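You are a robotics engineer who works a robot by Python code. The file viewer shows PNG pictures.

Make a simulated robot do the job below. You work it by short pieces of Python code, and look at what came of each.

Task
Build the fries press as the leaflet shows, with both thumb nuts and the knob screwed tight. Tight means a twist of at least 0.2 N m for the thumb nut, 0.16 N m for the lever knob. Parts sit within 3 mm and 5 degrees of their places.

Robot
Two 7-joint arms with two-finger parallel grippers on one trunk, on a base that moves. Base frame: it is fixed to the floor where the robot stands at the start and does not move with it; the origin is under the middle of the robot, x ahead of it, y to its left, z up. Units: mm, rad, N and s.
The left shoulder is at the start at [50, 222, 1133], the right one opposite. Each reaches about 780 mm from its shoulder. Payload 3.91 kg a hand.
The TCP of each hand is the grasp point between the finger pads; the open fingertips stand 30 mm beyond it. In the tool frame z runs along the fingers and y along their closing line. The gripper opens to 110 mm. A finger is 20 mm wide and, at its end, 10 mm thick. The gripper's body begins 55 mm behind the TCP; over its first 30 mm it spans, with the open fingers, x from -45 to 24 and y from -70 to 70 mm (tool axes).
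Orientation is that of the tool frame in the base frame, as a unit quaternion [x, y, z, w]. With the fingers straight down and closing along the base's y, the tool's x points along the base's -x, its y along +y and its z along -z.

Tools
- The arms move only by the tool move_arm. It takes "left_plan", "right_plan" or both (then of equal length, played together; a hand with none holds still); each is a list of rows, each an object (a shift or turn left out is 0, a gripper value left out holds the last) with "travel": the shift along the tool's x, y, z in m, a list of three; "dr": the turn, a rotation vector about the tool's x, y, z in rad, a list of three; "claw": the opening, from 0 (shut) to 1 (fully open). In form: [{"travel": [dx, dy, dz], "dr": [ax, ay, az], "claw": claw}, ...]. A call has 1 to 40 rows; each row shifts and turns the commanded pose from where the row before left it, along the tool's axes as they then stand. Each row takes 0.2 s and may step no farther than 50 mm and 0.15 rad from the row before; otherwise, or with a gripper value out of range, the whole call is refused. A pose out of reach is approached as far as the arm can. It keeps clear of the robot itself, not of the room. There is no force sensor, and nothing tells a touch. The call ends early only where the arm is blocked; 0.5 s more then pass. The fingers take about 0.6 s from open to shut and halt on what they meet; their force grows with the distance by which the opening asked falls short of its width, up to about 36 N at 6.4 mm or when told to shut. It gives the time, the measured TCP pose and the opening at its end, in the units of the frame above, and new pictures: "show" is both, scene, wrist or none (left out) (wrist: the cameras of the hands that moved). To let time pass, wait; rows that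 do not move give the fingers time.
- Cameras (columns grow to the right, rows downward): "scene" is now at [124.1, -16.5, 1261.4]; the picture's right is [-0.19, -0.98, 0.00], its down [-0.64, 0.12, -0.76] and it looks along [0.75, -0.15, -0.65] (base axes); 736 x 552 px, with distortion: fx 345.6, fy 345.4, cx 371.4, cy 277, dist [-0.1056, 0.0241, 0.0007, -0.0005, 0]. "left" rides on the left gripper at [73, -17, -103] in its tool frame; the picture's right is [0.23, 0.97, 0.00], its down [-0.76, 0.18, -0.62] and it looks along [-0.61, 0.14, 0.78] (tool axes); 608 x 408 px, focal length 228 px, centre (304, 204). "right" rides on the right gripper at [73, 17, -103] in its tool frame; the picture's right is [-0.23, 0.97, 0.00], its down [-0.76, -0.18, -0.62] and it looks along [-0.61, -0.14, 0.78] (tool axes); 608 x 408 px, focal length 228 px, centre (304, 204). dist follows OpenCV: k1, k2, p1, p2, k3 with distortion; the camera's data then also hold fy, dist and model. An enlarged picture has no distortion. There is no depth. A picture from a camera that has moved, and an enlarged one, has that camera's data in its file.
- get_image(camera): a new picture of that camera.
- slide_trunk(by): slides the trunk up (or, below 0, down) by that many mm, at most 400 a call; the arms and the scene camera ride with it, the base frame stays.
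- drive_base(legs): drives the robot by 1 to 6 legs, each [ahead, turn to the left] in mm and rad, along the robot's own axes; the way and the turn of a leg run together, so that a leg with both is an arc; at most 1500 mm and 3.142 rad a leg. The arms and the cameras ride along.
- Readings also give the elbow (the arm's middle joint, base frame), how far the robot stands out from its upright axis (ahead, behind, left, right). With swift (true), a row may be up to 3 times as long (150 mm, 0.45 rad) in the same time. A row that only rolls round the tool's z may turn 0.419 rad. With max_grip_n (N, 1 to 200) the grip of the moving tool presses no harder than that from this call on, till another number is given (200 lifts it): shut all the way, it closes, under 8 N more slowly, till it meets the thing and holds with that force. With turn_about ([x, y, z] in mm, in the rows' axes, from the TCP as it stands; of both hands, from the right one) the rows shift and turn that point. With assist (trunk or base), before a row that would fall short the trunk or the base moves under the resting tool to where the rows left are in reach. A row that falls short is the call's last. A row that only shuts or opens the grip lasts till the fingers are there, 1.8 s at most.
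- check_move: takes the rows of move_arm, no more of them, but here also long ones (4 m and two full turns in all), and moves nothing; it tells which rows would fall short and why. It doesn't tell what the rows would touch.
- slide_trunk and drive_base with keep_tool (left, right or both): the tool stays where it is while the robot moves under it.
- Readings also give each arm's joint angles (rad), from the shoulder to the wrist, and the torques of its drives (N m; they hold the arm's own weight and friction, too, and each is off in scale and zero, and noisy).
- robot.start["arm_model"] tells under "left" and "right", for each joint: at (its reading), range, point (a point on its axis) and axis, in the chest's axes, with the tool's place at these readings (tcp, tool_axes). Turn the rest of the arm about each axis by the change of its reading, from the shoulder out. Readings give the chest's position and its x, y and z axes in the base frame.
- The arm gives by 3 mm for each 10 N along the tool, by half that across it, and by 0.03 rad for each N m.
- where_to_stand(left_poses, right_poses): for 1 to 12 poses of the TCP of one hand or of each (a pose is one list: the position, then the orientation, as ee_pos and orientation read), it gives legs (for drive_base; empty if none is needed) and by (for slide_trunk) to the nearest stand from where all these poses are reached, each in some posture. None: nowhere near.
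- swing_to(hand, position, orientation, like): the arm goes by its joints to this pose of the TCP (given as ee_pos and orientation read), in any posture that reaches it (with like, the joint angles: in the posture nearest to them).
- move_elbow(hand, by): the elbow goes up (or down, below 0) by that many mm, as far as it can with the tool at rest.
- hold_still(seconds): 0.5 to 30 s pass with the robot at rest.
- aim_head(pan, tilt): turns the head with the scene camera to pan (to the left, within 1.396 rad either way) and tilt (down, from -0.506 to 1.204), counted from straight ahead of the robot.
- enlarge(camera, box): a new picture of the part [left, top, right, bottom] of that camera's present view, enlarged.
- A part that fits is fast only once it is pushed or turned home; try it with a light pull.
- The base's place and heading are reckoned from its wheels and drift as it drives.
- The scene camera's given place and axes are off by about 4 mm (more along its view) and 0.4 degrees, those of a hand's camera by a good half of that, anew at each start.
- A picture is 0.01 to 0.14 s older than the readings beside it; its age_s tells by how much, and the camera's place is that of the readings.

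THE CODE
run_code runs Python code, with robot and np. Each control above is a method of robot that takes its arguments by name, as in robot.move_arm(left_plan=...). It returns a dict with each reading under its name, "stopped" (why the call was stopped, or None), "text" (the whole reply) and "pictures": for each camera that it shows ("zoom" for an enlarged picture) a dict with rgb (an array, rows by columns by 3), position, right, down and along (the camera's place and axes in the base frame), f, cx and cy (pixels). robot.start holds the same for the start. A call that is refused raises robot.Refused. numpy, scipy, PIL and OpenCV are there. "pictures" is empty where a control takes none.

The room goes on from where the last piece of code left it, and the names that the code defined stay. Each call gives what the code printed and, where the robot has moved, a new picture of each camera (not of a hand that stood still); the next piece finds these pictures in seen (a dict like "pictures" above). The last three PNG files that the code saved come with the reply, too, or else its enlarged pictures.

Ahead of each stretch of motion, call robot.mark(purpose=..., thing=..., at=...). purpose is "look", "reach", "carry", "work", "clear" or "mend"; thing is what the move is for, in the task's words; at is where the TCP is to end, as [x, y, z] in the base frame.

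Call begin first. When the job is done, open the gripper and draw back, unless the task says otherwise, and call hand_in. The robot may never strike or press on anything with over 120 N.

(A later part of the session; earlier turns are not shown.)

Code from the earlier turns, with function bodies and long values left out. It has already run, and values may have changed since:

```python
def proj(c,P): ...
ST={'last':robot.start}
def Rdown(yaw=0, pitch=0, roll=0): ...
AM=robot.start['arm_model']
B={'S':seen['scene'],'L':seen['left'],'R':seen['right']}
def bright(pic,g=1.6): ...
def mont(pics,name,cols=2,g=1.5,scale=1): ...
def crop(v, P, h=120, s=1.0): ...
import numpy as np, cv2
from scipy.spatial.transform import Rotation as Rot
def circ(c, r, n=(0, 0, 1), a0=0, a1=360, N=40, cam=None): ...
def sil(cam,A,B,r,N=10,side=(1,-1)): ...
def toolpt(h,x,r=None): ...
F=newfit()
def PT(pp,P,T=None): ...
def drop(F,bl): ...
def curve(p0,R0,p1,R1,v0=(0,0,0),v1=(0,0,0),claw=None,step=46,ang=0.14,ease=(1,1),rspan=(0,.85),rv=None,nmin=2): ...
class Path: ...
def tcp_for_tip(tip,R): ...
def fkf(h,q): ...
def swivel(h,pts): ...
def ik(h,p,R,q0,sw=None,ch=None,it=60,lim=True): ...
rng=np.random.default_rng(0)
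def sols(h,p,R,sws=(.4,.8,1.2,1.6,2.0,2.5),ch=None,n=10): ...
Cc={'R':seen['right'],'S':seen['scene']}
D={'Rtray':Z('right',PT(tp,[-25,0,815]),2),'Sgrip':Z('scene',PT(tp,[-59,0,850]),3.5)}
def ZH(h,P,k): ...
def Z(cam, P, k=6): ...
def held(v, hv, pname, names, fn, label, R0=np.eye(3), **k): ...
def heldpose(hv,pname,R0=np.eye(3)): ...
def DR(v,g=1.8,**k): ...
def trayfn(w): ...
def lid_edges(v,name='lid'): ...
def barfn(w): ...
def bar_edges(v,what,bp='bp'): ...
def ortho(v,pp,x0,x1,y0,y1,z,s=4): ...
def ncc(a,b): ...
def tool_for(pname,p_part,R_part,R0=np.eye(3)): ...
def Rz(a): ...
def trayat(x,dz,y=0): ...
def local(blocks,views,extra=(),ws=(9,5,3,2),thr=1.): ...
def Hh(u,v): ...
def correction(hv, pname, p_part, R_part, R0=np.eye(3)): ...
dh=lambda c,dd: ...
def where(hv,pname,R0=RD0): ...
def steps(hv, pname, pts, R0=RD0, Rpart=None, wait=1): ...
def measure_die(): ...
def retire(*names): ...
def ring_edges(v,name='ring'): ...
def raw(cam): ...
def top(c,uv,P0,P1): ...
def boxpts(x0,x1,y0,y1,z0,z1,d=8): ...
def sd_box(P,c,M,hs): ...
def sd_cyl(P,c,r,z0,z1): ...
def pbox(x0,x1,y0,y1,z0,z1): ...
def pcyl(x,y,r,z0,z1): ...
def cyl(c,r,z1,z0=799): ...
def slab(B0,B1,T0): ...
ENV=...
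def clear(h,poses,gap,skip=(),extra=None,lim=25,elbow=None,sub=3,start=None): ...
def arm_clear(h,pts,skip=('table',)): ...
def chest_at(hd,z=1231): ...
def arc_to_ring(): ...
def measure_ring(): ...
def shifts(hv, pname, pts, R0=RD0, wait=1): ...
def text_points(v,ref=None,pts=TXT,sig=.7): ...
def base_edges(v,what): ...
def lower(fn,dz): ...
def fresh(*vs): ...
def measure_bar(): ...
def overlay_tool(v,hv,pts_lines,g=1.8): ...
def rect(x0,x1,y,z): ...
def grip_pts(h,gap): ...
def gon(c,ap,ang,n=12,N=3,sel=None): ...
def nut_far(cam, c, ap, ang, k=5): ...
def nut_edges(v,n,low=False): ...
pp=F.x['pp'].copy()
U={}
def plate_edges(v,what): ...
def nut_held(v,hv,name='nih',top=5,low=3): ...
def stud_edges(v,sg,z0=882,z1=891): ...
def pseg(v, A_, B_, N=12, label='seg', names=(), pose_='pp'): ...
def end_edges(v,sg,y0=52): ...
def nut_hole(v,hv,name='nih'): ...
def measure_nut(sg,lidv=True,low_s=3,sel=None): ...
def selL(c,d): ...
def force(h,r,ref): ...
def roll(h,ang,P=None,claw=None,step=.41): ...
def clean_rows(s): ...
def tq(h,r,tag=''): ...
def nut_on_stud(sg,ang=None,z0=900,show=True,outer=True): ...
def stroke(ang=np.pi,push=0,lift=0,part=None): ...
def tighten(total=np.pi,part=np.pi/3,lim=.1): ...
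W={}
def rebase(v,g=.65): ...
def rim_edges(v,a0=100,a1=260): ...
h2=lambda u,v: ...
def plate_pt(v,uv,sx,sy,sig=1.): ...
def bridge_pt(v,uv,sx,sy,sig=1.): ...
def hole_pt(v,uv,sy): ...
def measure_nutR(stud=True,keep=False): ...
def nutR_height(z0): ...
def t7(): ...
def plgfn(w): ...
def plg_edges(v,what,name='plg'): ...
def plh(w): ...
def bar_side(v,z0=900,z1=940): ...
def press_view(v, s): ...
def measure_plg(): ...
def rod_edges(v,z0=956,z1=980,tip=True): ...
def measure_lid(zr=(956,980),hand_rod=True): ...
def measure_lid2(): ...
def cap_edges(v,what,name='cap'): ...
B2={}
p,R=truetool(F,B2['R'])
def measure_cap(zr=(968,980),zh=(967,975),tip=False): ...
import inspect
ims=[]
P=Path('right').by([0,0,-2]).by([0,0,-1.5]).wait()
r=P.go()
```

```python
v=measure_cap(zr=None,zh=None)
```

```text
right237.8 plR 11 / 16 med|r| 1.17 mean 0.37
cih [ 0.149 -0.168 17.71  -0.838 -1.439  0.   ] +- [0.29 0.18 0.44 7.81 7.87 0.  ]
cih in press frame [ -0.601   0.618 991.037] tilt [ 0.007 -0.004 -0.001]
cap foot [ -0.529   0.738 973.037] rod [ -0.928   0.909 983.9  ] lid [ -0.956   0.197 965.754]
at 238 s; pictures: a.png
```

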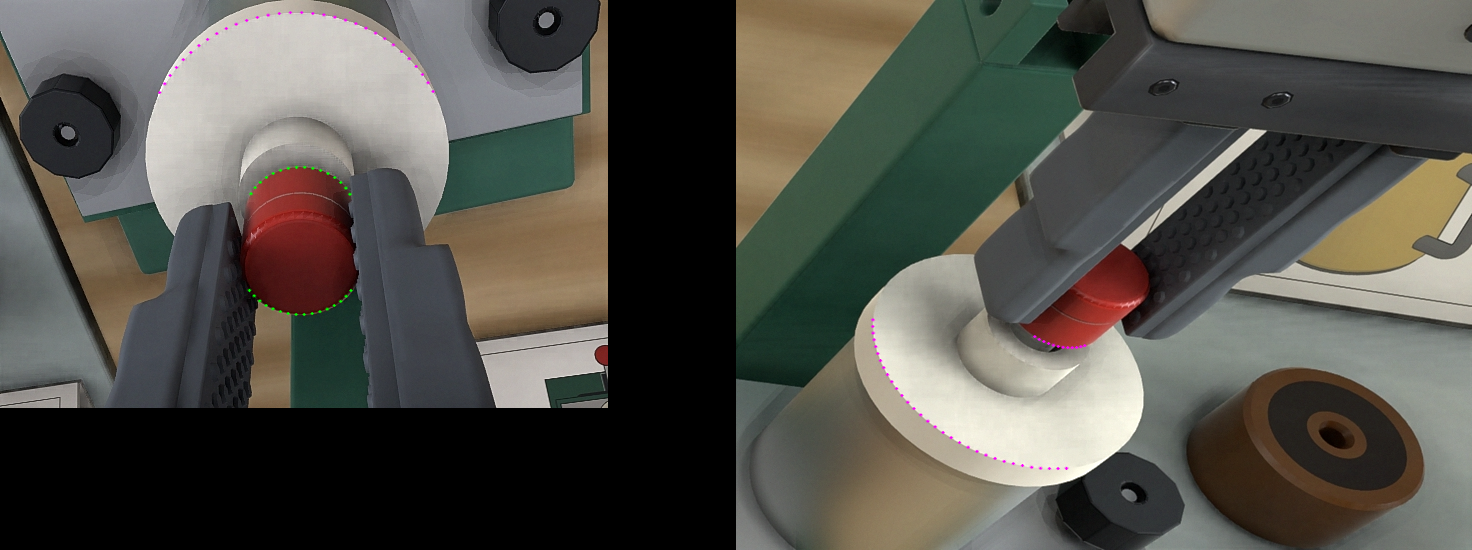

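```python
print(F.x['capd'])
s2=Z('scene',PT(pp,[0,0,980]),6);vh=ZH('right',toolpt('right',[0,0,30]),6)
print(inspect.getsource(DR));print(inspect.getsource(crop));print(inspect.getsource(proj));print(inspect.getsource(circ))
def draw(v,pts,k=1,col=(0,255,0),im=None,g=1.6):
    im=bright(v,g).copy() if im is None else im
    for u in proj(F.fix(v),np.array(pts,float)): cv2.circle(im,(int(round(u[0]*16)),int(round(u[1]*16))),16*k,col,-1,cv2.LINE_AA,4)
    return im
p,R=where(v,'cih')
ims=[]
for x in (s2,vh):
    im=None
    for dz,col in ((0,(0,255,0)),(-6,(255,255,0)),(-8,(0,255,255)),(-10,(255,0,255)),(-18,(0,255,0))):
        c=F.fix(x)['position'];a=np.arctan2(c[1]-p[1],c[0]-p[0])+np.radians(np.arange(-40,41,20))
        im=draw(x,np.c_[p[0]+F.x['capd'][0]*np.cos(a),p[1]+F.x['capd'][0]*np.sin(a),np.full(len(a),p[2]+dz)],1,col,im)
    ims.append(im)
mont([cv2.resize(ims[0][175:375,260:480],None,fx=3.5,fy=3.5,interpolation=cv2.INTER_CUBIC),cv2.resize(ims[1][60:400,140:470],None,fx=2,fy=2,interpolation=cv2.INTER_CUBIC)],'a.png')
```

```text
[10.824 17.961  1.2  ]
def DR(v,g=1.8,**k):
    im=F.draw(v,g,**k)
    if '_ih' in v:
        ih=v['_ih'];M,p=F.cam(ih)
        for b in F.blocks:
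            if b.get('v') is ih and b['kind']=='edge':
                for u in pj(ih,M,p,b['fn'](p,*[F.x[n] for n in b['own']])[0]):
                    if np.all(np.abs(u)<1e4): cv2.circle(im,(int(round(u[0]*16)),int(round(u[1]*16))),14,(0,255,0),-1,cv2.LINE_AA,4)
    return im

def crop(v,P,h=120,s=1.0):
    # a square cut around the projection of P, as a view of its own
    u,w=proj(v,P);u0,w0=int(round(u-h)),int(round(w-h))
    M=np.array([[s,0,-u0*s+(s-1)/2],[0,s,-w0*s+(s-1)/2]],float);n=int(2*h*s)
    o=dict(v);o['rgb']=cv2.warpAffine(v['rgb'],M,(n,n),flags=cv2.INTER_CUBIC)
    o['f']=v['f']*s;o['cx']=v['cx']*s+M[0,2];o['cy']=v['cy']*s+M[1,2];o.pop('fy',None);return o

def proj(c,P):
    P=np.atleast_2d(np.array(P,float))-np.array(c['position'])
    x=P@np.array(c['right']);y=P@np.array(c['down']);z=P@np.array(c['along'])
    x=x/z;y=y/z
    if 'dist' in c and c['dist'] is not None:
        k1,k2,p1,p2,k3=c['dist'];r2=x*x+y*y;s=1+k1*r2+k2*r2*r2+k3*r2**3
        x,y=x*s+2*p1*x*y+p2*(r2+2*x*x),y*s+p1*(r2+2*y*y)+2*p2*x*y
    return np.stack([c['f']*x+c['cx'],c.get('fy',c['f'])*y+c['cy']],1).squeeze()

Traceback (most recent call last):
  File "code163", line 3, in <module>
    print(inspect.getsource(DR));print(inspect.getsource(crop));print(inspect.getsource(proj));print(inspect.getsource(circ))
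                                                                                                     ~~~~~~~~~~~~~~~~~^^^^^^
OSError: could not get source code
at 238 s; pictures: 642_zoom.png, 643_zoom.png
```

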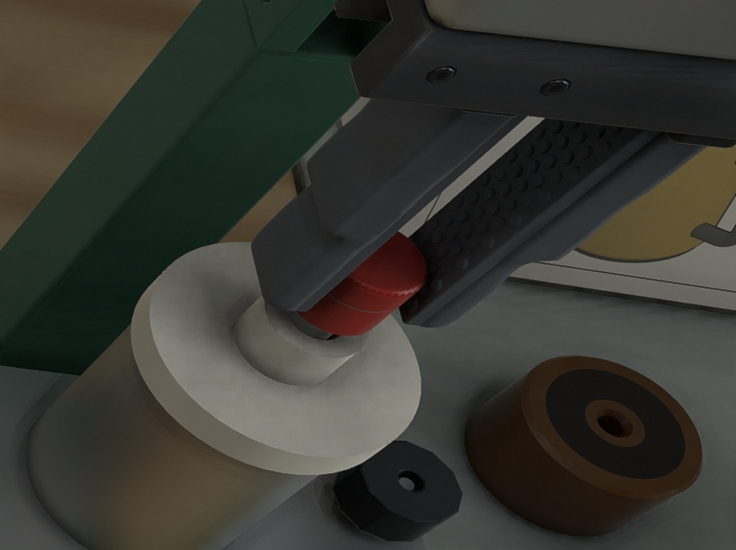

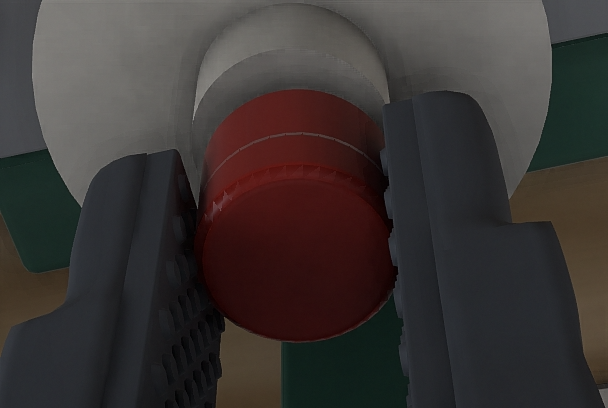

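```python
def draw(v,pts,k=1,col=(0,255,0),im=None,g=1.6):
    im=bright(v,g).copy() if im is None else im
    for u in np.atleast_2d(proj(F.fix(v),np.array(pts,float))):
        if np.all(np.abs(u)<1e4): cv2.circle(im,(int(round(u[0]*16)),int(round(u[1]*16))),int(16*k),col,-1,cv2.LINE_AA,4)
    return im
p,R=where(v,'cih')
ims=[]
for x in (s2,vh):
    im=None
    for dz,col in ((-6,(255,255,0)),(-8,(0,255,255)),(-10,(255,0,255)),(-18,(0,255,0))):
        c=F.fix(x)['position'];a=np.arctan2(c[1]-p[1],c[0]-p[0])+np.radians(np.arange(-40,41,20))
        im=draw(x,np.c_[p[0]+F.x['capd'][0]*np.cos(a),p[1]+F.x['capd'][0]*np.sin(a),np.full(len(a),p[2]+dz)],.8,col,im)
    ims.append(im)
mont([cv2.resize(ims[0][175:375,260:480],None,fx=3.5,fy=3.5,interpolation=cv2.INTER_CUBIC),cv2.resize(ims[1][60:400,140:470],None,fx=2,fy=2,interpolation=cv2.INTER_CUBIC)],'a.png')
```

```text
cih in press frame [ -0.601   0.618 991.037] tilt [ 0.007 -0.004 -0.001]
at 238 s; pictures: a.png
```

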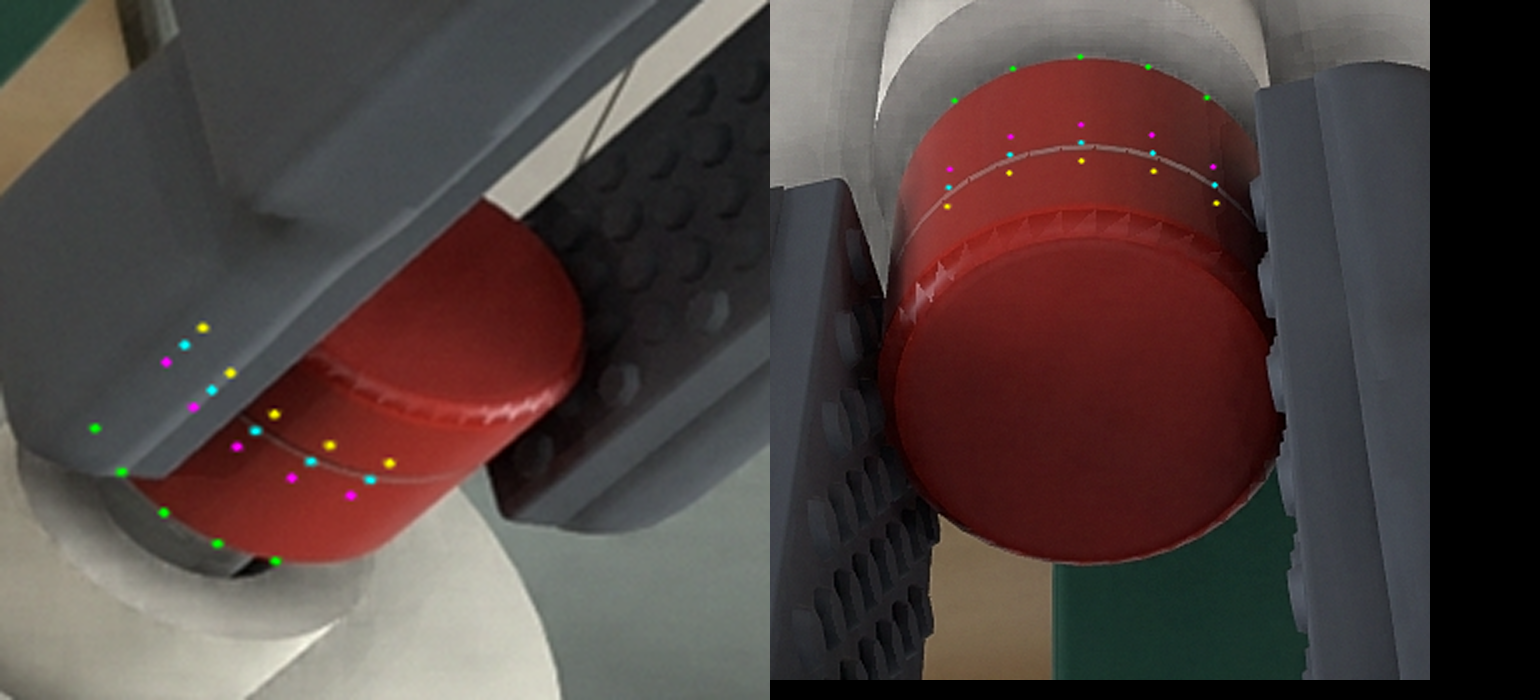

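```python
print([m for m in dir(F) if not m.startswith('__')])
sL=Z('scene',[655,246,810],5);sP=Z('scene',[758,-246,835],6)
mont([sL,sP],'a.png',g=1.8)
```

```text
['blocks', 'cam', 'draw', 'edge', 'fix', 'fixed', 'par', 'point', 'prior', 'refine', 'report', 'sd', 'show', 'snap', 'solve', 'viewpars', 'x']
at 238 s; pictures: a.png
```

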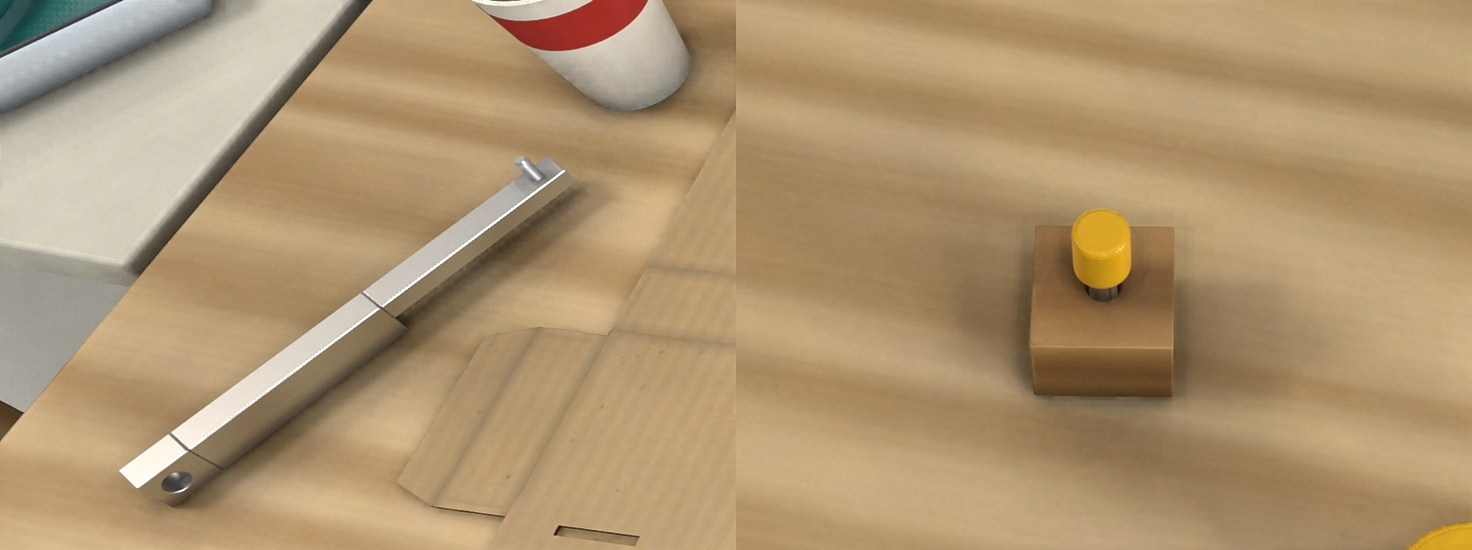

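```python
sL=Z('scene',[655,246,810],6)
def grid(v,box,s=4,g=1.8,st=10,im=None):
    x0,y0,x1,y1=box;im=(bright(v,g) if im is None else im)[y0:y1,x0:x1];im=cv2.resize(im,None,fx=s,fy=s,interpolation=cv2.INTER_CUBIC)
    for x in range((x0//st+1)*st,x1,st):
        X=int((x-x0+.5)*s);cv2.line(im,(X,0),(X,6),(255,0,0),1)
        if x%(2*st)==0: cv2.putText(im,str(x),(X-12,18),0,.4,(255,0,0),1)
    for y in range((y0//st+1)*st,y1,st):
        Y=int((y-y0+.5)*s);cv2.line(im,(0,Y),(6,Y),(255,0,0),1)
        if y%(2*st)==0: cv2.putText(im,str(y),(8,Y+4),0,.4,(255,0,0),1)
    return im
print(sL['rgb'].shape)
mont([grid(sL,(60,430,220,550),4),grid(sL,(320,260,480,380),4),grid(sL,(500,110,660,230),4),grid(sP,(300,200,460,320),4)],'a.png')
```

```text
(550, 736, 3)
at 238 s; pictures: a.png
```

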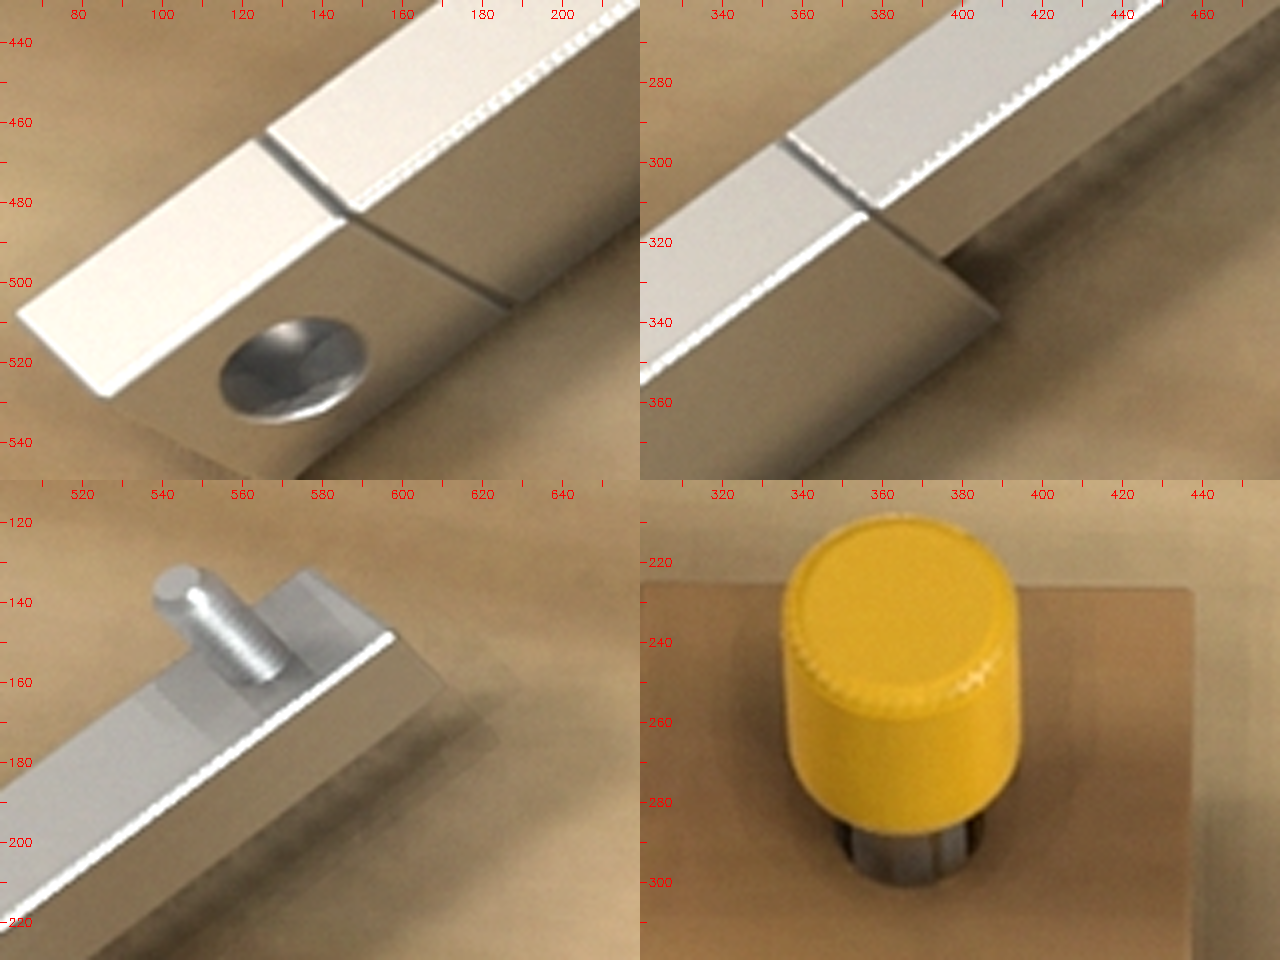

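```python
print(F.x['tab'] if 'tab' in F.x else [k for k in F.x if 'tab' in k or k=='zt'])
ZT=798.7
def LT(l,P):  # lever on the table: l=(x,y,yaw mrad,z of the hole)
    return Rz(l[2]/1000).apply(np.array(P,float))+[l[0],l[1],l[3]]
F.par('lev',[570,269,2875,ZT+10],[30,30,200,.7])
# w half width, h half height, e eye half length, L1 end of the thick part, L2 end, t handle thickness, Ls stud, hs stud height
F.par('levd',[7.5,10,10,95,185,10,177,12],[2,2,3,20,20,3,20,5])
pts=[((63.5,507.5),lambda d:[d[2],-d[0],d[1]]),((86,529.5),lambda d:[d[2],d[0],d[1]]),((124.5,462.5),lambda d:[-d[2],-d[0],d[1]]),((147,483),lambda d:[-d[2],d[0],d[1]]),((188,506.5),lambda d:[-d[2],d[0],-d[1]]),
((355,294),lambda d:[-d[3],-d[0],d[1]]),((377,312),lambda d:[-d[3],d[0],d[1]]),((410,339),lambda d:[-d[3],d[0],-d[1]]),((577,131),lambda d:[-d[4],-d[0],d[1]]),((598,148),lambda d:[-d[4],d[0],d[1]]),((611,161),lambda d:[-d[4],d[0],d[1]-d[5]]),
((543.5,136),lambda d:[-d[6],0,d[1]+d[7]]),((133,521.5),lambda d:[0,d[0],0])]
bl=[F.point(sL,uv,['lev','levd'],lambda l,d,f=f:LT(l,f(d)),label='lev') for uv,f in pts]
F.solve(['lev','levd'],bl,it=10);F.show('lev','levd');F.report(bl)
print(LT(F.x['lev'],[[0,0,0],[-60,0,0],[-185,0,0]]))
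```

```text
['zt']
lev [ 553.51   261.487 2855.337  808.685] +- [0.22 0.89 3.14 0.7 ]
levd [  6.771   8.46   10.294  93.149 182.83    7.948 172.828  12.137] +- [0.24 0.25 0.19 0.35 0.44 0.77 0.59 0.71]
  scene237.8 lev [-0.4  0.6]
  scene237.8 lev [-1.1  0. ]
  scene237.8 lev [0.1 0.4]
  scene237.8 lev [-0.5  0.8]
  scene237.8 lev [-0.5  0.4]
  scene237.8 lev [-0.3 -0. ]
  scene237.8 lev [-0.1  0.5]
  scene237.8 lev [ 0.3 -0.6]
  scene237.8 lev [-0.7  0.3]
  scene237.8 lev [ 0.6 -0.2]
  scene237.8 lev [0.2 0.1]
  scene237.8 lev [ 0. -0.]
  scene237.8 lev [ 4.3 -3.5]
[[553.51  261.487 808.685]
 [611.069 244.546 808.685]
 [730.982 209.25  808.685]]
at 238 s; pictures: none, as the robot has not moved
```

```python
drop(F,bl);print(F.x['zt'])
# lever frame: origin under the hole on the bottom face, x toward the eye end
F.par('lev',[553.5,261.5,2855,ZT],[30,30,200,.3])
# w, H, e, L1, L2, t, Ls, hs, zh, rh(mouth)
F.par('levd',[7,18,10,94,184,8,174,12,8,5.5],[2,3,3,20,20,3,20,5,4,2])
def levpts(d):
    w,H,e,L1,L2,t,Ls,hs,zh,rh=d
    return dict(eTR=[e,-w,H],eTL=[e,w,H],eBL=[e,w,0],eBR=[e,-w,0],sTR=[-e,-w,H],sTL=[-e,w,H],sBL=[-e,w,0],sBR=[-e,-w,0],mTR=[-L1,-w,H],mTL=[-L1,w,H],mBL=[-L1,w,0],mBR=[-L1,-w,0],hTR=[-L2,-w,H],hTL=[-L2,w,H],hBL=[-L2,w,H-t],hBR=[-L2,-w,H-t],stud=[-Ls,0,H+hs],holeL=[0,w,zh],holeR=[0,-w,zh])
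pts=dict(eTR=(63.5,507.5),eTL=(86,529.5),sTR=(124.5,462.5),sTL=(147,483),sBL=(188,506.5),mTR=(355,294),mTL=(377,312),mBL=(410,339),hTR=(577,131),hTL=(598,148),hBL=(611,161),stud=(543.5,136),holeL=(133,521.5))
bl=[F.point(sL,uv,['lev','levd'],lambda l,d,k=k:LT(l,levpts(d)[k]),label='lev'+k) for k,uv in pts.items()]
F.solve(['lev','levd'],bl,it=10);F.show('lev','levd');F.report(bl)
def LTT(l,P,T): return LT(l,P),Rz(l[2]/1000).apply(T)
bh=[F.edge(sL,['lev','levd'],lambda c,l,d:LTT(l,*circ([0,d[0],d[8]],d[9],n=(0,1,0),N=24)),label='levHole')]
for w in (4,2): F.snap(w,bh);F.solve(['lev','levd'],bl+bh)
F.show('lev','levd');mont([grid(sL,(60,430,220,550),5,im=DR(sL))],'a.png',cols=1)
```

```text
[798.42]
lev [ 553.726  263.193 2855.526  798.7  ] +- [0.21 0.65 3.19 0.3 ]
levd [  6.818  16.983  10.313  93.372 183.315   7.848 173.282  12.18    9.725   5.5  ] +- [0.24 0.48 0.19 0.34 0.4  0.77 0.57 0.71 0.72 2.  ]
  scene237.8 leveTR [-0.2  0.5]
  scene237.8 leveTL [-0.8  0. ]
  scene237.8 levsTR [0.2 0.4]
  scene237.8 levsTL [-0.3  0.8]
  scene237.8 levsBL [-0.2  0.5]
  scene237.8 levmTR [-0.3 -0. ]
  scene237.8 levmTL [-0.   0.6]
  scene237.8 levmBL [ 0.4 -0.5]
  scene237.8 levhTR [-0.7  0.3]
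  scene237.8 levhTL [ 0.6 -0.2]
  scene237.8 levhBL [ 0.1 -0.1]
  scene237.8 levstud [0. 0.]
  scene237.8 levholeL [ 1.4 -5.1]
lev [ 553.66   263.192 2855.781  798.7  ] +- [0.21 0.65 3.19 0.3 ]
levd [  6.831  16.966  10.323  93.431 183.38    7.843 173.347  12.176   9.679   5.391] +- [0.25 0.48 0.19 0.34 0.4  0.77 0.57 0.71 0.53 0.29]
at 238 s; pictures: a.png
```

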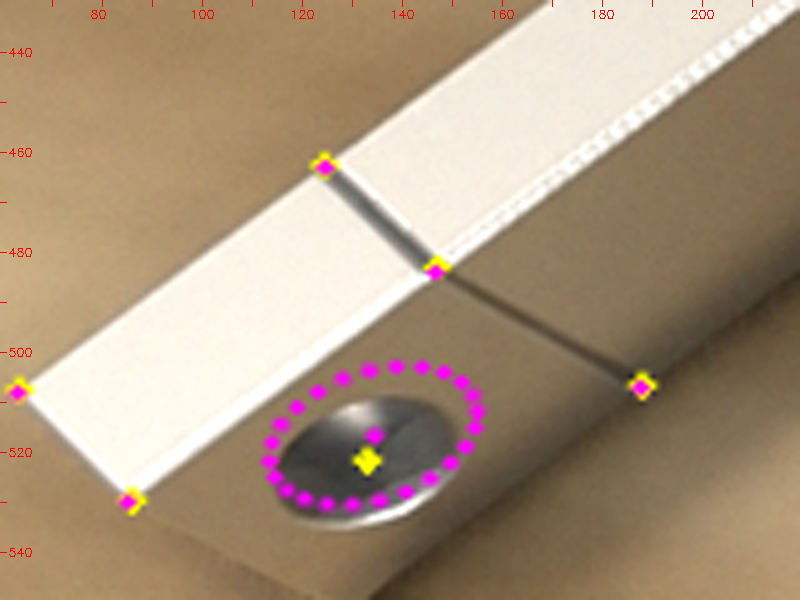

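```python
drop(F,bl+bh)
F.par('levd',[7,18,9,95,185,8,175,12,9,5.,12],[1,2,3,20,20,3,20,5,4,2,3])
BV=.35
def levpts(d):
    w,H,e,L1,L2,t,Ls,hs,zh,rh,es=d;w=w-BV*.5;H=H-BV;b=BV
    return dict(eTR=[e-b,-w,H],eTL=[e-b,w,H],eBL=[e-b,w,b],eBR=[e-b,-w,b],sTR=[-es,-w,H],sTL=[-es,w,H],sBL=[-es,w,b],sBR=[-es,-w,b],mTR=[-L1,-w,H],mTL=[-L1,w,H],mBL=[-L1,w,b],mBR=[-L1,-w,b],hTR=[-L2+b,-w,H],hTL=[-L2+b,w,H],hBL=[-L2+b,w,H-t+2*b],hBR=[-L2+b,-w,H-t+2*b],stud=[-Ls,0,d[1]+hs],holeL=[0,d[0],zh],holeR=[0,-d[0],zh])
bl=[F.point(sL,uv,['lev','levd'],lambda l,d,k=k:LT(l,levpts(d)[k]),label='lev'+k) for k,uv in pts.items()]
F.solve(['lev','levd'],bl,it=10)
bh=[F.edge(sL,['lev','levd'],lambda c,l,d:LTT(l,*circ([0,d[0],d[8]],d[9],n=(0,1,0),N=24)),label='levHole')]
for w in (4,2): F.snap(w,bh);F.solve(['lev','levd'],bl+bh)
F.show('lev','levd');F.report(bl)
print([ (b['label'],b['v']['tag']) for b in F.blocks if 'pin' in b['names']])
# pin: centre of the top face, head radius and length
F.par('pind',[8,16,1.2,4],[1,4,.5,1])
def pin_edges(v,shaft=False):
    o=[F.edge(v,['pin','pind'],lambda c,p,d:circ(p-[0,0,d[2]*.6],d[0]-d[2]*.25,a0=115,a1=245,N=14,cam=c),label='pinFar'),
       F.edge(v,['pin','pind'],lambda c,p,d:sil(c,p-[0,0,2],p-[0,0,d[1]-2],d[0],N=6),label='pinSide'),
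       F.edge(v,['pin','pind'],lambda c,p,d:circ(p-[0,0,d[1]-d[2]*.6],d[0]-d[2]*.25,a0=-60,a1=60,N=14,cam=c),label='pinFoot')]
    return o
vs=[U['Rpin'],W['Rpin'],B2['Rpin'],D['Rpin'],Cc['Rpin'],B['Spin'],sP]
for x in vs: print(x['tag'],np.round(F.fix(x)['position']),x['f'])
drop(F,[b for b in F.blocks if 'pin' in b['names']])
nb=sum([pin_edges(x) for x in vs],[])
for w in (10,6,3,2): F.snap(w,nb);F.solve(['pin','pind'],nb)
F.show('pin','pind');F.report(nb,lim=.7)
def cut(v,P,h=70,s=3,im=None):
    im=DR(v) if im is None else im;u=np.round(proj(F.fix(v),P)).astype(int);M=np.array([[s,0,-(u[0]-h)*s],[0,s,-(u[1]-h)*s]],float);return cv2.warpAffine(im,M,(int(2*h*s),int(2*h*s)),flags=cv2.INTER_CUBIC)
mont([cut(x,F.x['pin']-[0,0,12],60,3) for x in vs]+[cut(sL,LT(F.x['lev'],[0,7,9]),60,3)],'a.png',cols=4)
```

```text
lev [ 552.26   263.232 2855.032  798.7  ] +- [0.17 0.65 3.19 0.3 ]
levd [  6.959  17.718   8.992  94.806 185.029   8.526 174.651  11.829   8.974   4.753  11.925] +- [0.24 0.47 0.33 0.33 0.39 0.77 0.56 0.71 0.47 0.12 0.29]
  scene237.8 leveTR [0.2 0. ]
  scene237.8 leveTL [-0.5 -0.5]
  scene237.8 levsTR [0.5 0. ]
  scene237.8 levsTL [-0.1  0.4]
  scene237.8 levsBL [0.  0.1]
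  scene237.8 levmTR [-0.3 -0.1]
  scene237.8 levmTL [-0.1  0.5]
  scene237.8 levmBL [ 0.4 -0.5]
  scene237.8 levhTR [-0.6  0.3]
  scene237.8 levhTL [ 0.6 -0.2]
  scene237.8 levhBL [ 0.  -0.1]
  scene237.8 levstud [-0. -0.]
  scene237.8 levholeL [-0.  -0.2]
[('pin', 'scene16.0'), ('pin', 'left16.0'), ('pin', 'right16.0')]
right85.4 [ 669. -199.  967.] 799.4
right150.7 [ 563. -257.  971.] 913.6
right229.1 [ 591. -209.  968.] 1027.1
right24.9 [ 727. -184.  931.] 913.6
right23.2 [ 680. -210. 1105.] 1369.5
scene16.0 [ 493. -376. 1230.] 2021.0
scene237.8 [ 486. -353. 1329.] 2053.2
pin [ 758.157 -245.749  857.213] +- [0.03 0.02 0.17]
pind [ 7.928 16.593  0.318  4.   ] +- [0.02 0.34 0.19 1.  ]
  right150.7 pinFar 14 / 14 med|r| 0.78 mean 0.88
  right229.1 pinFar 4 / 14 med|r| 0.77 mean 0.64
  right229.1 pinFoot 10 / 14 med|r| 1.01 mean 0.54
  right24.9 pinFar 14 / 14 med|r| 1.10 mean -0.95
  right24.9 pinSide 12 / 12 med|r| 0.94 mean 0.50
  right23.2 pinFoot 14 / 14 med|r| 1.08 mean -1.06
at 238 s; pictures: a.png
```

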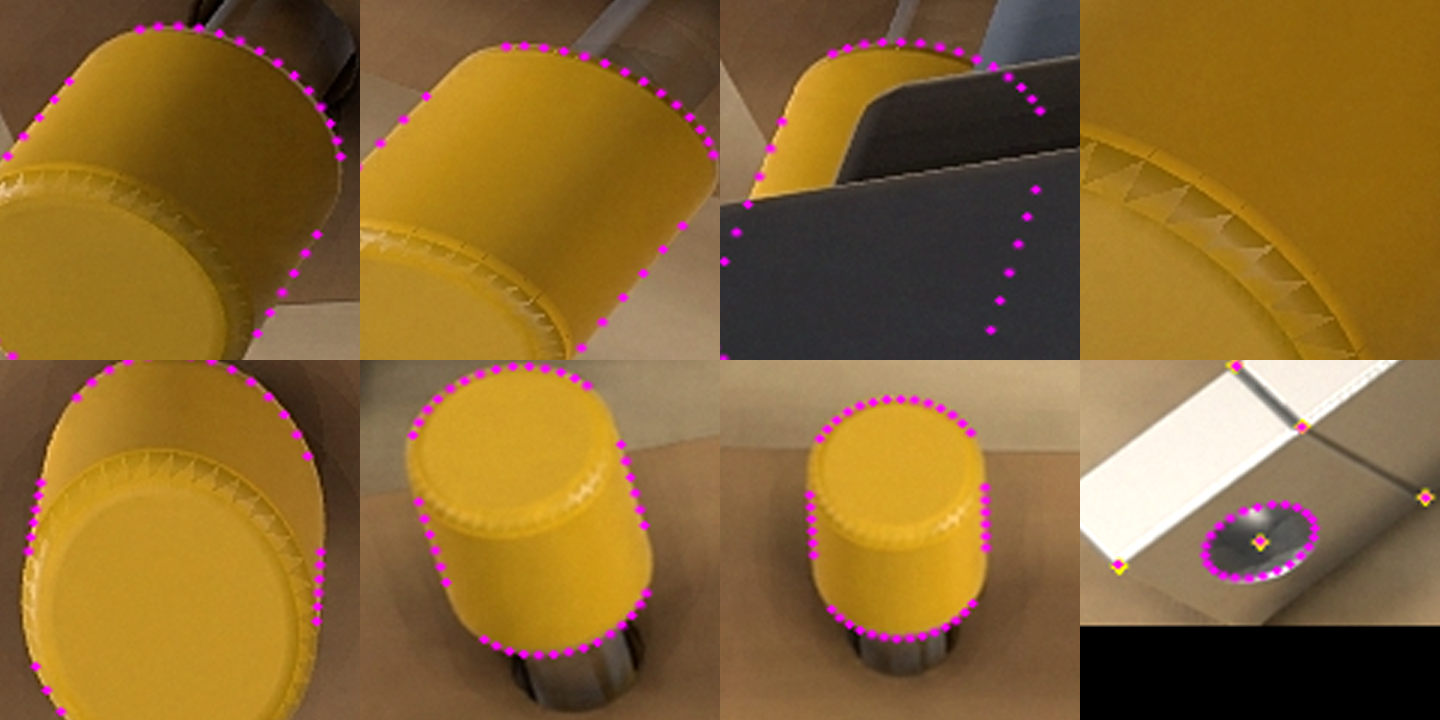

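```python
lev=F.x['lev'];pyaw=pp[2]/1000
def Rlev(yaw,pitch): return Rdown(yaw-np.pi,pitch)   # tool +x toward the eye
def show_ik(h,name,p,R,q0,ch,sws=(.6,1.,1.4,1.8)):
    for sw in sws:
        q,e,pts=ik(h,p,R,q0,sw,ch)
        print('  ',name,'sw',sw,'e %.3f'%e,np.round(q,2),'elbow',np.round(pts[3]),'d %.0f'%np.linalg.norm(pts[5]-pts[1]),arm_clear(h,pts)[:1])
for hd in (0.04,):
  ch=chest_at(hd,1230)
  for pit in (0,-.3):
    print('heading',hd,'pitch',pit)
    R1=Rlev(lev[2]/1000,pit);p1=tcp_for_tip(LT(lev,[-65,0,4]),R1)
    R2=Rlev(pyaw,pit);p2=tcp_for_tip(PT(pp,[10,0,996]),R2)
    print(' pick');sols('left',p1,R1,sws=(.8,1.4),ch=ch)
    print(' place');sols('left',p2,R2,sws=(.8,1.4),ch=ch)
```

```text
heading 0.04 pitch 0
 pick
  sw 0.8 [-0.17  0.77  0.64  1.27 -2.43  1.62  2.15] elbow [ 403.   49. 1024.]
  sw 0.8 [-0.17  0.77  0.64  1.27  0.71 -1.62 -0.99] elbow [ 403.   49. 1024.]
  sw 1.4 [-0.45  1.07  0.37  1.27 -1.97  1.33  2.37] elbow [ 378.   98. 1100.]
  sw 1.4 [-0.45  1.07  0.37  1.27  1.17 -1.33 -0.78] elbow [ 378.   98. 1100.]
 place
heading 0.04 pitch -0.3
 pick
  sw 0.8 [ 0.03  0.8   0.4   1.17 -2.67  1.76  2.24] elbow [ 446.   54. 1028.]
  sw 0.8 [ 0.03  0.8   0.4   1.17  0.47 -1.76 -0.91] elbow [ 446.   54. 1028.]
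  sw 1.4 [-0.08  1.11 -0.03  1.17  0.99 -1.54 -0.66] elbow [ 430.  102. 1097.]
  sw 1.4 [-0.08  1.11 -0.03  1.17 -2.15  1.54  2.48] elbow [ 430.  102. 1097.]
 place
at 238 s; pictures: none, as the robot has not moved
```

```python
def anysol(h,p,R,ch,n=12,sws=(None,)):
    rg=np.array(AM[h]['range']);out=[]
    for sw in sws:
        for k in range(n):
            q,e,pts=ik(h,p,R,rng.uniform(rg[:,0]*.8,rg[:,1]*.8),sw,ch)
            if e<1e-3: out.append((min((q-rg[:,0]).min(),(rg[:,1]-q).min()),q,pts))
    return sorted(out,key=lambda t:-t[0])
for hd in (0.04,-.1,-.25,-.4):
  ch=chest_at(hd,1230)
  for pit in (0,-.4):
    R2=Rlev(pyaw,pit);p2=tcp_for_tip(PT(pp,[10,0,996]),R2)
    o=anysol('left',p2,R2,ch,n=8,sws=(.8,1.4,2.,2.6))
    print(hd,pit,len(o),[(round(m,2),np.round(q,2),np.round(swivel('left',(ch[0].T@(pts-ch[1]).T).T),1),np.round(pts[3])) for m,q,pts in o[:1]])
```

```text
0.04 0 0 []
0.04 -0.4 0 []
-0.1 0 13 [(np.float64(0.12), array([ 1.47, -0.28, -1.46,  0.91,  1.41, -1.62, -1.67]), np.float64(1.4), array([ 729., -302., 1204.]))]
-0.1 -0.4 10 [(np.float64(0.12), array([ 1.42, -0.28, -1.51,  1.21,  1.  , -1.69, -1.41]), np.float64(1.4), array([ 728., -301., 1188.]))]
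-0.25 0 9 [(np.float64(0.36), array([ 1.46, -0.04, -1.45,  1.16, -1.73,  1.64,  1.62]), np.float64(1.4), array([ 771., -291., 1199.]))]
-0.25 -0.4 14 [(np.float64(0.27), array([ 1.78, -0.13, -1.92,  1.39,  1.47, -1.38, -1.17]), np.float64(2.0), array([ 757., -314., 1285.]))]
-0.4 0 14 [(np.float64(0.54), array([ 1.81,  0.14, -1.97,  1.36, -1.25,  1.28,  1.72]), np.float64(2.0), array([ 799., -296., 1293.]))]
-0.4 -0.4 9 [(np.float64(0.46), array([ 1.81,  0.05, -1.95,  1.55,  1.46, -1.4 , -1.05]), np.float64(2.0), array([ 790., -320., 1293.]))]
at 238 s; pictures: none, as the robot has not moved
```

```python
TH=np.radians(45)
ENV['cap']=pcyl(-.7,.7,11,973,991.2)
def track(h,P,q0=None,ch=None,sw=None,show=4):
    q=np.array(ST['last'][h+'_joint angles'] if q0 is None else q0);rg=np.array(AM[h]['range']);out=[]
    for k,(p,R,*_) in enumerate(P):
        q,e,pts=ik(h,p,R,q,sw,ch);m=min((q-rg[:,0]).min(),(rg[:,1]-q).min())
        if k%show==0 or k==len(P)-1 or e>1e-3: print(k,np.round(p),'e %.3f'%e,np.round(q,2),'marg %.2f'%m,'elbow',np.round(pts[3]),'d %.0f'%np.linalg.norm(pts[5]-pts[1]),arm_clear(h,pts)[:1])
    return q
PTOP=np.array([0,0,20.3])   # place of the head's top centre in the tool frame
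def pin_tool(top,R): return np.array(top,float)-R.apply(PTOP)
def Rins(az=0): return Rz(pyaw)*Rot.from_rotvec([0,-az,0])*Rdown(-np.pi/2,-TH)
print(Rz(-pyaw).apply(Rins().apply([[np.sin(TH),0,np.cos(TH)],[0,0,1]])),Rz(-pyaw).apply(Rins(.3).apply([[np.sin(TH),0,np.cos(TH)],[0,0,1]])))
for psi in (0.2,0.5,0.8):
    print('psi',psi);Rp=Rdown(psi,TH);pg=pin_tool(F.x['pin'],Rp)
    P=Path('right').curve(pg+[0,0,28],Rp,v0=(0,0,150),v1=(0,0,120),rspan=(.12,.9))
    q=track('right',P.P,show=6)
    pw=pin_tool(PT(pp,[75,-45-59,1001]),Rins(.25))
    P2=curve(pg+[0,0,50],Rp,pw,Rins(.25),v0=(0,0,330),v1=(-40,-20,260),rspan=(.1,.9))
    q=track('right',P2,q,show=6)
    for hd in (.3,0,-.15): q=track('right',P2[-1:],q,ch=chest_at(hd))
```

```text
[[-0.     1.    -0.   ]
 [-0.     0.707 -0.707]] [[-0.     1.    -0.   ]
 [ 0.209  0.707 -0.676]]
psi 0.2
0 [ 819. -571. 1025.] e 0.000 [ 1.11  1.7  -1.19  2.3   1.56 -1.47  0.95] marg 0.21 elbow [ 680. -822. 1244.] d 276 [(176, 'post')]
6 [ 768. -353. 1026.] e 0.000 [ 1.18  0.76 -1.35  2.46  0.86 -1.92  1.85] marg 0.05 elbow [ 824. -616. 1145.] d 233 [(100, 'post')]
11 [ 744. -249.  900.] e 0.000 [ 1.02  0.31 -1.79  2.    0.24 -1.86  2.04] marg 0.14 elbow [ 792. -498. 1074.] d 349 [(61, 'cap')]
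0 [ 744. -249.  942.] e 0.000 [ 1.08  0.32 -1.72  2.1   0.32 -1.95  2.  ] marg 0.05 elbow [ 800. -495. 1090.] d 327 [(71, 'post')]
1 [ 746. -254.  983.] e 0.001 [ 1.2   0.32 -1.69  2.18  0.46 -2.01  2.04] marg 0.00 elbow [ 814. -489. 1122.] d 306 [(89, 'post')]
6 [ 778. -361. 1148.] e 0.000 [ 1.38  0.85 -0.96  2.47  1.33 -1.93  2.26] marg 0.05 elbow [ 829. -638. 1201.] d 232 [(155, 'post')]
12 [ 854. -584. 1176.] e 0.000 [ 1.11  2.03 -0.9   2.07  2.27 -1.25  1.52] marg 0.44 elbow [ 593. -844. 1292.] d 334 [(280, 'oilpot')]
18 [ 911. -678. 1015.] e 0.000 [ 1.13  1.86 -1.56  1.52  2.62 -1.14  1.05] marg 0.24 elbow [ 638. -838. 1257.] d 451 [(122, 'oilpot')]
0 [ 911. -678. 1015.] e 0.000 [ 1.12  1.5  -1.38  1.43  2.43 -1.2   1.22] marg 0.43 elbow [ 627. -858. 1217.] d 469 [(115, 'oilpot')]
0 [ 911. -678. 1015.] e 0.000 [ 1.24  0.96 -1.31  1.15  2.22 -1.34  1.31] marg 0.64 elbow [ 617. -844. 1175.] d 514 [(109, 'oilpot')]
0 [ 911. -678. 1015.] e 0.000 [ 1.3   0.67 -1.33  0.92  2.18 -1.42  1.27] marg 0.59 elbow [ 616. -820. 1170.] d 543 [(110, 'oilpot')]
psi 0.5
0 [ 819. -570. 1027.] e 0.000 [ 1.11  1.7  -1.19  2.3   1.56 -1.48  0.95] marg 0.21 elbow [ 680. -822. 1244.] d 275 [(178, 'post')]
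4 [ 782. -411. 1053.] e 0.017 [ 1.19  1.12 -1.16  2.51  1.18 -1.7   1.52] marg 0.00 elbow [ 794. -713. 1182.] d 219 [(166, 'cap')]
5 [ 773. -370. 1034.] e 0.010 [ 1.16  0.93 -1.27  2.51  0.94 -1.75  1.61] marg 0.00 elbow [ 812. -666. 1157.] d 219 [(131, 'cap')]
6 [ 764. -332. 1011.] e 0.000 [ 1.12  0.77 -1.4   2.48  0.68 -1.78  1.66] marg 0.04 elbow [ 818. -622. 1133.] d 229 [(93, 'post')]
10 [ 746. -253.  900.] e 0.000 [ 0.95  0.48 -1.74  2.12  0.09 -1.64  1.75] marg 0.36 elbow [ 795. -550. 1068.] d 320 [(32, 'cap')]
0 [ 746. -253.  940.] e 0.000 [ 1.01  0.48 -1.68  2.22  0.18 -1.73  1.71] marg 0.28 elbow [ 803. -547. 1082.] d 297 [(45, 'cap')]
6 [ 772. -343. 1132.] e 0.005 [ 1.12  0.76 -0.79  2.51  1.12 -1.96  1.93] marg 0.00 elbow [ 822. -623. 1143.] d 219 [(101, 'post')]
12 [ 836. -539. 1189.] e 0.000 [ 0.2   1.09  0.66  2.2   1.79 -1.97  1.85] marg 0.04 elbow [ 713. -771. 1110.] d 301 [(111, 'oilpot')]
18 [ 904. -677. 1055.] e 0.000 [-0.2   0.88  0.94  1.59  1.67 -1.95  1.6 ] marg 0.05 elbow [ 643. -776. 1052.] d 439 [(86, 'oilpot')]
20 [ 911. -678. 1015.] e 0.000 [-0.2   0.84  0.88  1.52  1.61 -1.9   1.49] marg 0.11 elbow [ 637. -770. 1042.] d 451 [(71, 'oilpot')]
0 [ 911. -678. 1015.] e 0.000 [ 0.21  0.92  0.29  1.43  1.65 -1.77  1.51] marg 0.24 elbow [ 627. -799. 1062.] d 469 [(72, 'oilpot')]
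0 [ 911. -678. 1015.] e 0.000 [ 0.79  0.66 -0.28  1.15  1.52 -1.77  1.44] marg 0.24 elbow [ 624. -788. 1077.] d 514 [(81, 'oilpot')]
0 [ 911. -678. 1015.] e 0.000 [ 0.99  0.45 -0.42  0.92  1.45 -1.77  1.35] marg 0.24 elbow [ 622. -772. 1096.] d 543 [(93, 'oilpot')]
psi 0.8
0 [ 819. -570. 1027.] e 0.000 [ 1.11  1.7  -1.19  2.3   1.56 -1.48  0.95] marg 0.21 elbow [ 680. -822. 1244.] d 276 [(178, 'post')]
4 [ 783. -413. 1052.] e 0.020 [ 1.17  1.2  -1.14  2.51  1.21 -1.58  1.35] marg 0.00 elbow [ 782. -732. 1189.] d 219 [(174, 'cap')]
5 [ 774. -372. 1034.] e 0.025 [ 1.13  1.04 -1.23  2.51  0.96 -1.59  1.4 ] marg 0.00 elbow [ 800. -695. 1164.] d 219 [(142, 'cap')]
6 [ 766. -334. 1010.] e 0.000 [ 1.07  0.9  -1.34  2.51  0.7  -1.58  1.41] marg 0.01 elbow [ 808. -660. 1137.] d 221 [(109, 'cap')]
10 [ 748. -256.  900.] e 0.000 [ 0.86  0.65 -1.64  2.19  0.04 -1.34  1.42] marg 0.32 elbow [ 788. -606. 1065.] d 304 [(30, 'cap')]
0 [ 748. -256.  938.] e 0.000 [ 0.92  0.66 -1.59  2.28  0.14 -1.42  1.39] marg 0.23 elbow [ 797. -604. 1079.] d 280 [(42, 'cap')]
5 [ 763. -308. 1092.] e 0.022 [ 1.12  0.83 -1.06  2.51  0.89 -1.65  1.61] marg 0.00 elbow [ 818. -640. 1145.] d 219 [(110, 'post')]
6 [ 769. -329. 1117.] e 0.030 [ 1.14  0.92 -0.92  2.51  1.08 -1.64  1.68] marg 0.00 elbow [ 813. -664. 1159.] d 219 [(133, 'post')]
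7 [ 777. -353. 1138.] e 0.023 [ 1.14  1.03 -0.79  2.51  1.27 -1.6   1.72] marg 0.00 elbow [ 803. -694. 1173.] d 219 [(164, 'cap')]
8 [ 785. -380. 1156.] e 0.002 [ 1.13  1.17 -0.67  2.51  1.44 -1.55  1.73] marg 0.00 elbow [ 784. -729. 1188.] d 219 [(183, 'oilpot')]
12 [ 823. -500. 1192.] e 0.000 [ 0.98  1.92 -0.62  2.29  2.15 -1.13  1.42] marg 0.23 elbow [ 626. -836. 1294.] d 279 [(273, 'oilpot')]
18 [ 889. -659. 1112.] e 0.000 [ 1.01  2.03 -1.21  1.73  2.58 -1.22  1.18] marg 0.28 elbow [ 600. -842. 1296.] d 411 [(214, 'oilpot')]
22 [ 911. -678. 1015.] e 0.000 [ 0.99  1.86 -1.47  1.52  2.68 -1.12  1.01] marg 0.18 elbow [ 642. -836. 1267.] d 451 [(123, 'oilpot')]
0 [ 911. -678. 1015.] e 0.000 [ 0.98  1.5  -1.22  1.43  2.41 -1.2   1.23] marg 0.45 elbow [ 626. -858. 1214.] d 469 [(115, 'oilpot')]
0 [ 911. -678. 1015.] e 0.000 [ 1.15  0.94 -1.15  1.15  2.13 -1.39  1.34] marg 0.62 elbow [ 616. -842. 1161.] d 514 [(106, 'oilpot')]
0 [ 911. -678. 1015.] e 0.000 [ 1.24  0.66 -1.19  0.92  2.07 -1.47  1.29] marg 0.54 elbow [ 615. -816. 1158.] d 543 [(107, 'oilpot')]
at 238 s; pictures: none, as the robot has not moved
```

```python
print(list(ST))
qc=np.array(ST['last']['right_joint angles']);print('swivel now',swivel('right',fkf('right',qc)[2]))
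rg=np.array(AM['right']['range'])
for hd in (.523,.3):
 for th in (30,45):
  for psi in (-.2,0.2,0.6,1.0,1.4):
    Rp=Rdown(psi,np.radians(th));pg=pin_tool(F.x['pin'],Rp);s=''
    for sw in (1.,1.3,1.6,1.9):
        q,e,pts=ik('right',pg,Rp,[1.02,0.4,-1.79,2.,0.24,-1.7,1.8],sw,chest_at(hd));m=min((q-rg[:,0]).min(),(rg[:,1]-q).min())
        s+=' | %s m%.2f q6 %.2f c%d'%('ok' if e<1e-3 else 'NO',m,q[5],arm_clear('right',pts)[0][0])
    print(hd,th,psi,'d %.0f'%np.linalg.norm(pts[5]-pts[1]),s)
Rp=Rdown(.4,TH);pg=pin_tool(F.x['pin'],Rp)
P=Path('right').curve(pg+[0,0,28],Rp,v0=(0,0,120),v1=(40,0,90),rspan=(.4,1.));r=P.check();print({k:r[k] for k in r if k not in('text','pictures')})
```

```text
['last', 'cc', 'ep']
swivel now 1.6978849475615
0.523 30 -0.2 d 399  | ok m0.07 q6 -1.93 c50 | ok m0.19 q6 -1.82 c80 | ok m0.35 q6 -1.66 c123 | ok m0.39 q6 -1.47 c169
0.523 30 0.2 d 365  | ok m0.24 q6 -1.76 c21 | ok m0.34 q6 -1.67 c54 | ok m0.47 q6 -1.53 c102 | ok m0.38 q6 -1.37 c166
0.523 30 0.6 d 341  | ok m0.47 q6 -1.54 c12 | ok m0.47 q6 -1.45 c39 | ok m0.47 q6 -1.34 c86 | ok m0.36 q6 -1.20 c144
0.523 30 1.0 d 333  | ok m0.44 q6 -1.31 c25 | ok m0.44 q6 -1.20 c37 | ok m0.44 q6 -1.08 c80 | ok m0.36 q6 -0.95 c122
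0.523 30 1.4 d 344  | ok m0.48 q6 -1.16 c26 | ok m0.48 q6 -1.00 c36 | ok m0.48 q6 -0.83 c74 | ok m0.39 q6 -0.67 c106
0.523 45 -0.2 d 414  | NO m0.00 q6 -2.01 c69 | ok m0.03 q6 -1.98 c97 | ok m0.15 q6 -1.86 c142 | ok m0.28 q6 -1.69 c158
0.523 45 0.2 d 367  | ok m0.19 q6 -1.82 c28 | ok m0.21 q6 -1.80 c55 | ok m0.28 q6 -1.73 c107 | ok m0.29 q6 -1.61 c147
0.523 45 0.6 d 332  | ok m0.44 q6 -1.47 c19 | ok m0.44 q6 -1.49 c28 | ok m0.44 q6 -1.47 c74 | ok m0.25 q6 -1.42 c131
0.523 45 1.0 d 321  | ok m0.39 q6 -1.06 c46 | ok m0.39 q6 -1.05 c31 | ok m0.39 q6 -1.05 c57 | ok m0.27 q6 -1.05 c98
0.523 45 1.4 d 336  | ok m0.46 q6 -0.81 c42 | ok m0.45 q6 -0.69 c28 | ok m0.45 q6 -0.60 c43 | ok m0.36 q6 -0.56 c73
0.3 30 -0.2 d 436  | ok m0.16 q6 -1.84 c73 | ok m0.27 q6 -1.74 c86 | ok m0.36 q6 -1.59 c131 | ok m0.27 q6 -1.41 c171
0.3 30 0.2 d 403  | ok m0.33 q6 -1.68 c50 | ok m0.42 q6 -1.58 c62 | ok m0.49 q6 -1.45 c112 | ok m0.38 q6 -1.29 c167
0.3 30 0.6 d 380  | ok m0.54 q6 -1.47 c46 | ok m0.64 q6 -1.37 c52 | ok m0.62 q6 -1.25 c98 | ok m0.40 q6 -1.10 c149
0.3 30 1.0 d 374  | ok m0.61 q6 -1.26 c52 | ok m0.61 q6 -1.14 c52 | ok m0.61 q6 -1.00 c87 | ok m0.40 q6 -0.85 c130
0.3 30 1.4 d 386  | ok m0.67 q6 -1.14 c46 | ok m0.67 q6 -0.97 c49 | ok m0.67 q6 -0.78 c78 | ok m0.43 q6 -0.60 c115
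0.3 45 -0.2 d 447  | ok m0.07 q6 -1.93 c88 | ok m0.13 q6 -1.88 c101 | ok m0.24 q6 -1.77 c140 | ok m0.14 q6 -1.62 c161
0.3 45 0.2 d 399  | ok m0.30 q6 -1.71 c56 | ok m0.32 q6 -1.69 c61 | ok m0.39 q6 -1.61 c107 | ok m0.29 q6 -1.50 c146
0.3 45 0.6 d 366  | ok m0.58 q6 -1.38 c56 | ok m0.58 q6 -1.37 c46 | ok m0.50 q6 -1.34 c82 | ok m0.29 q6 -1.28 c134
0.3 45 1.0 d 357  | ok m0.54 q6 -1.01 c65 | ok m0.54 q6 -0.97 c51 | ok m0.54 q6 -0.93 c67 | ok m0.31 q6 -0.90 c101
0.3 45 1.4 d 375  | ok m0.62 q6 -0.80 c52 | ok m0.62 q6 -0.65 c42 | ok m0.62 q6 -0.52 c52 | ok m0.38 q6 -0.44 c76
12 rows: every row is in reach
{'stopped': None, 'every row is in reach': ''}
at 238 s; pictures: scene
```

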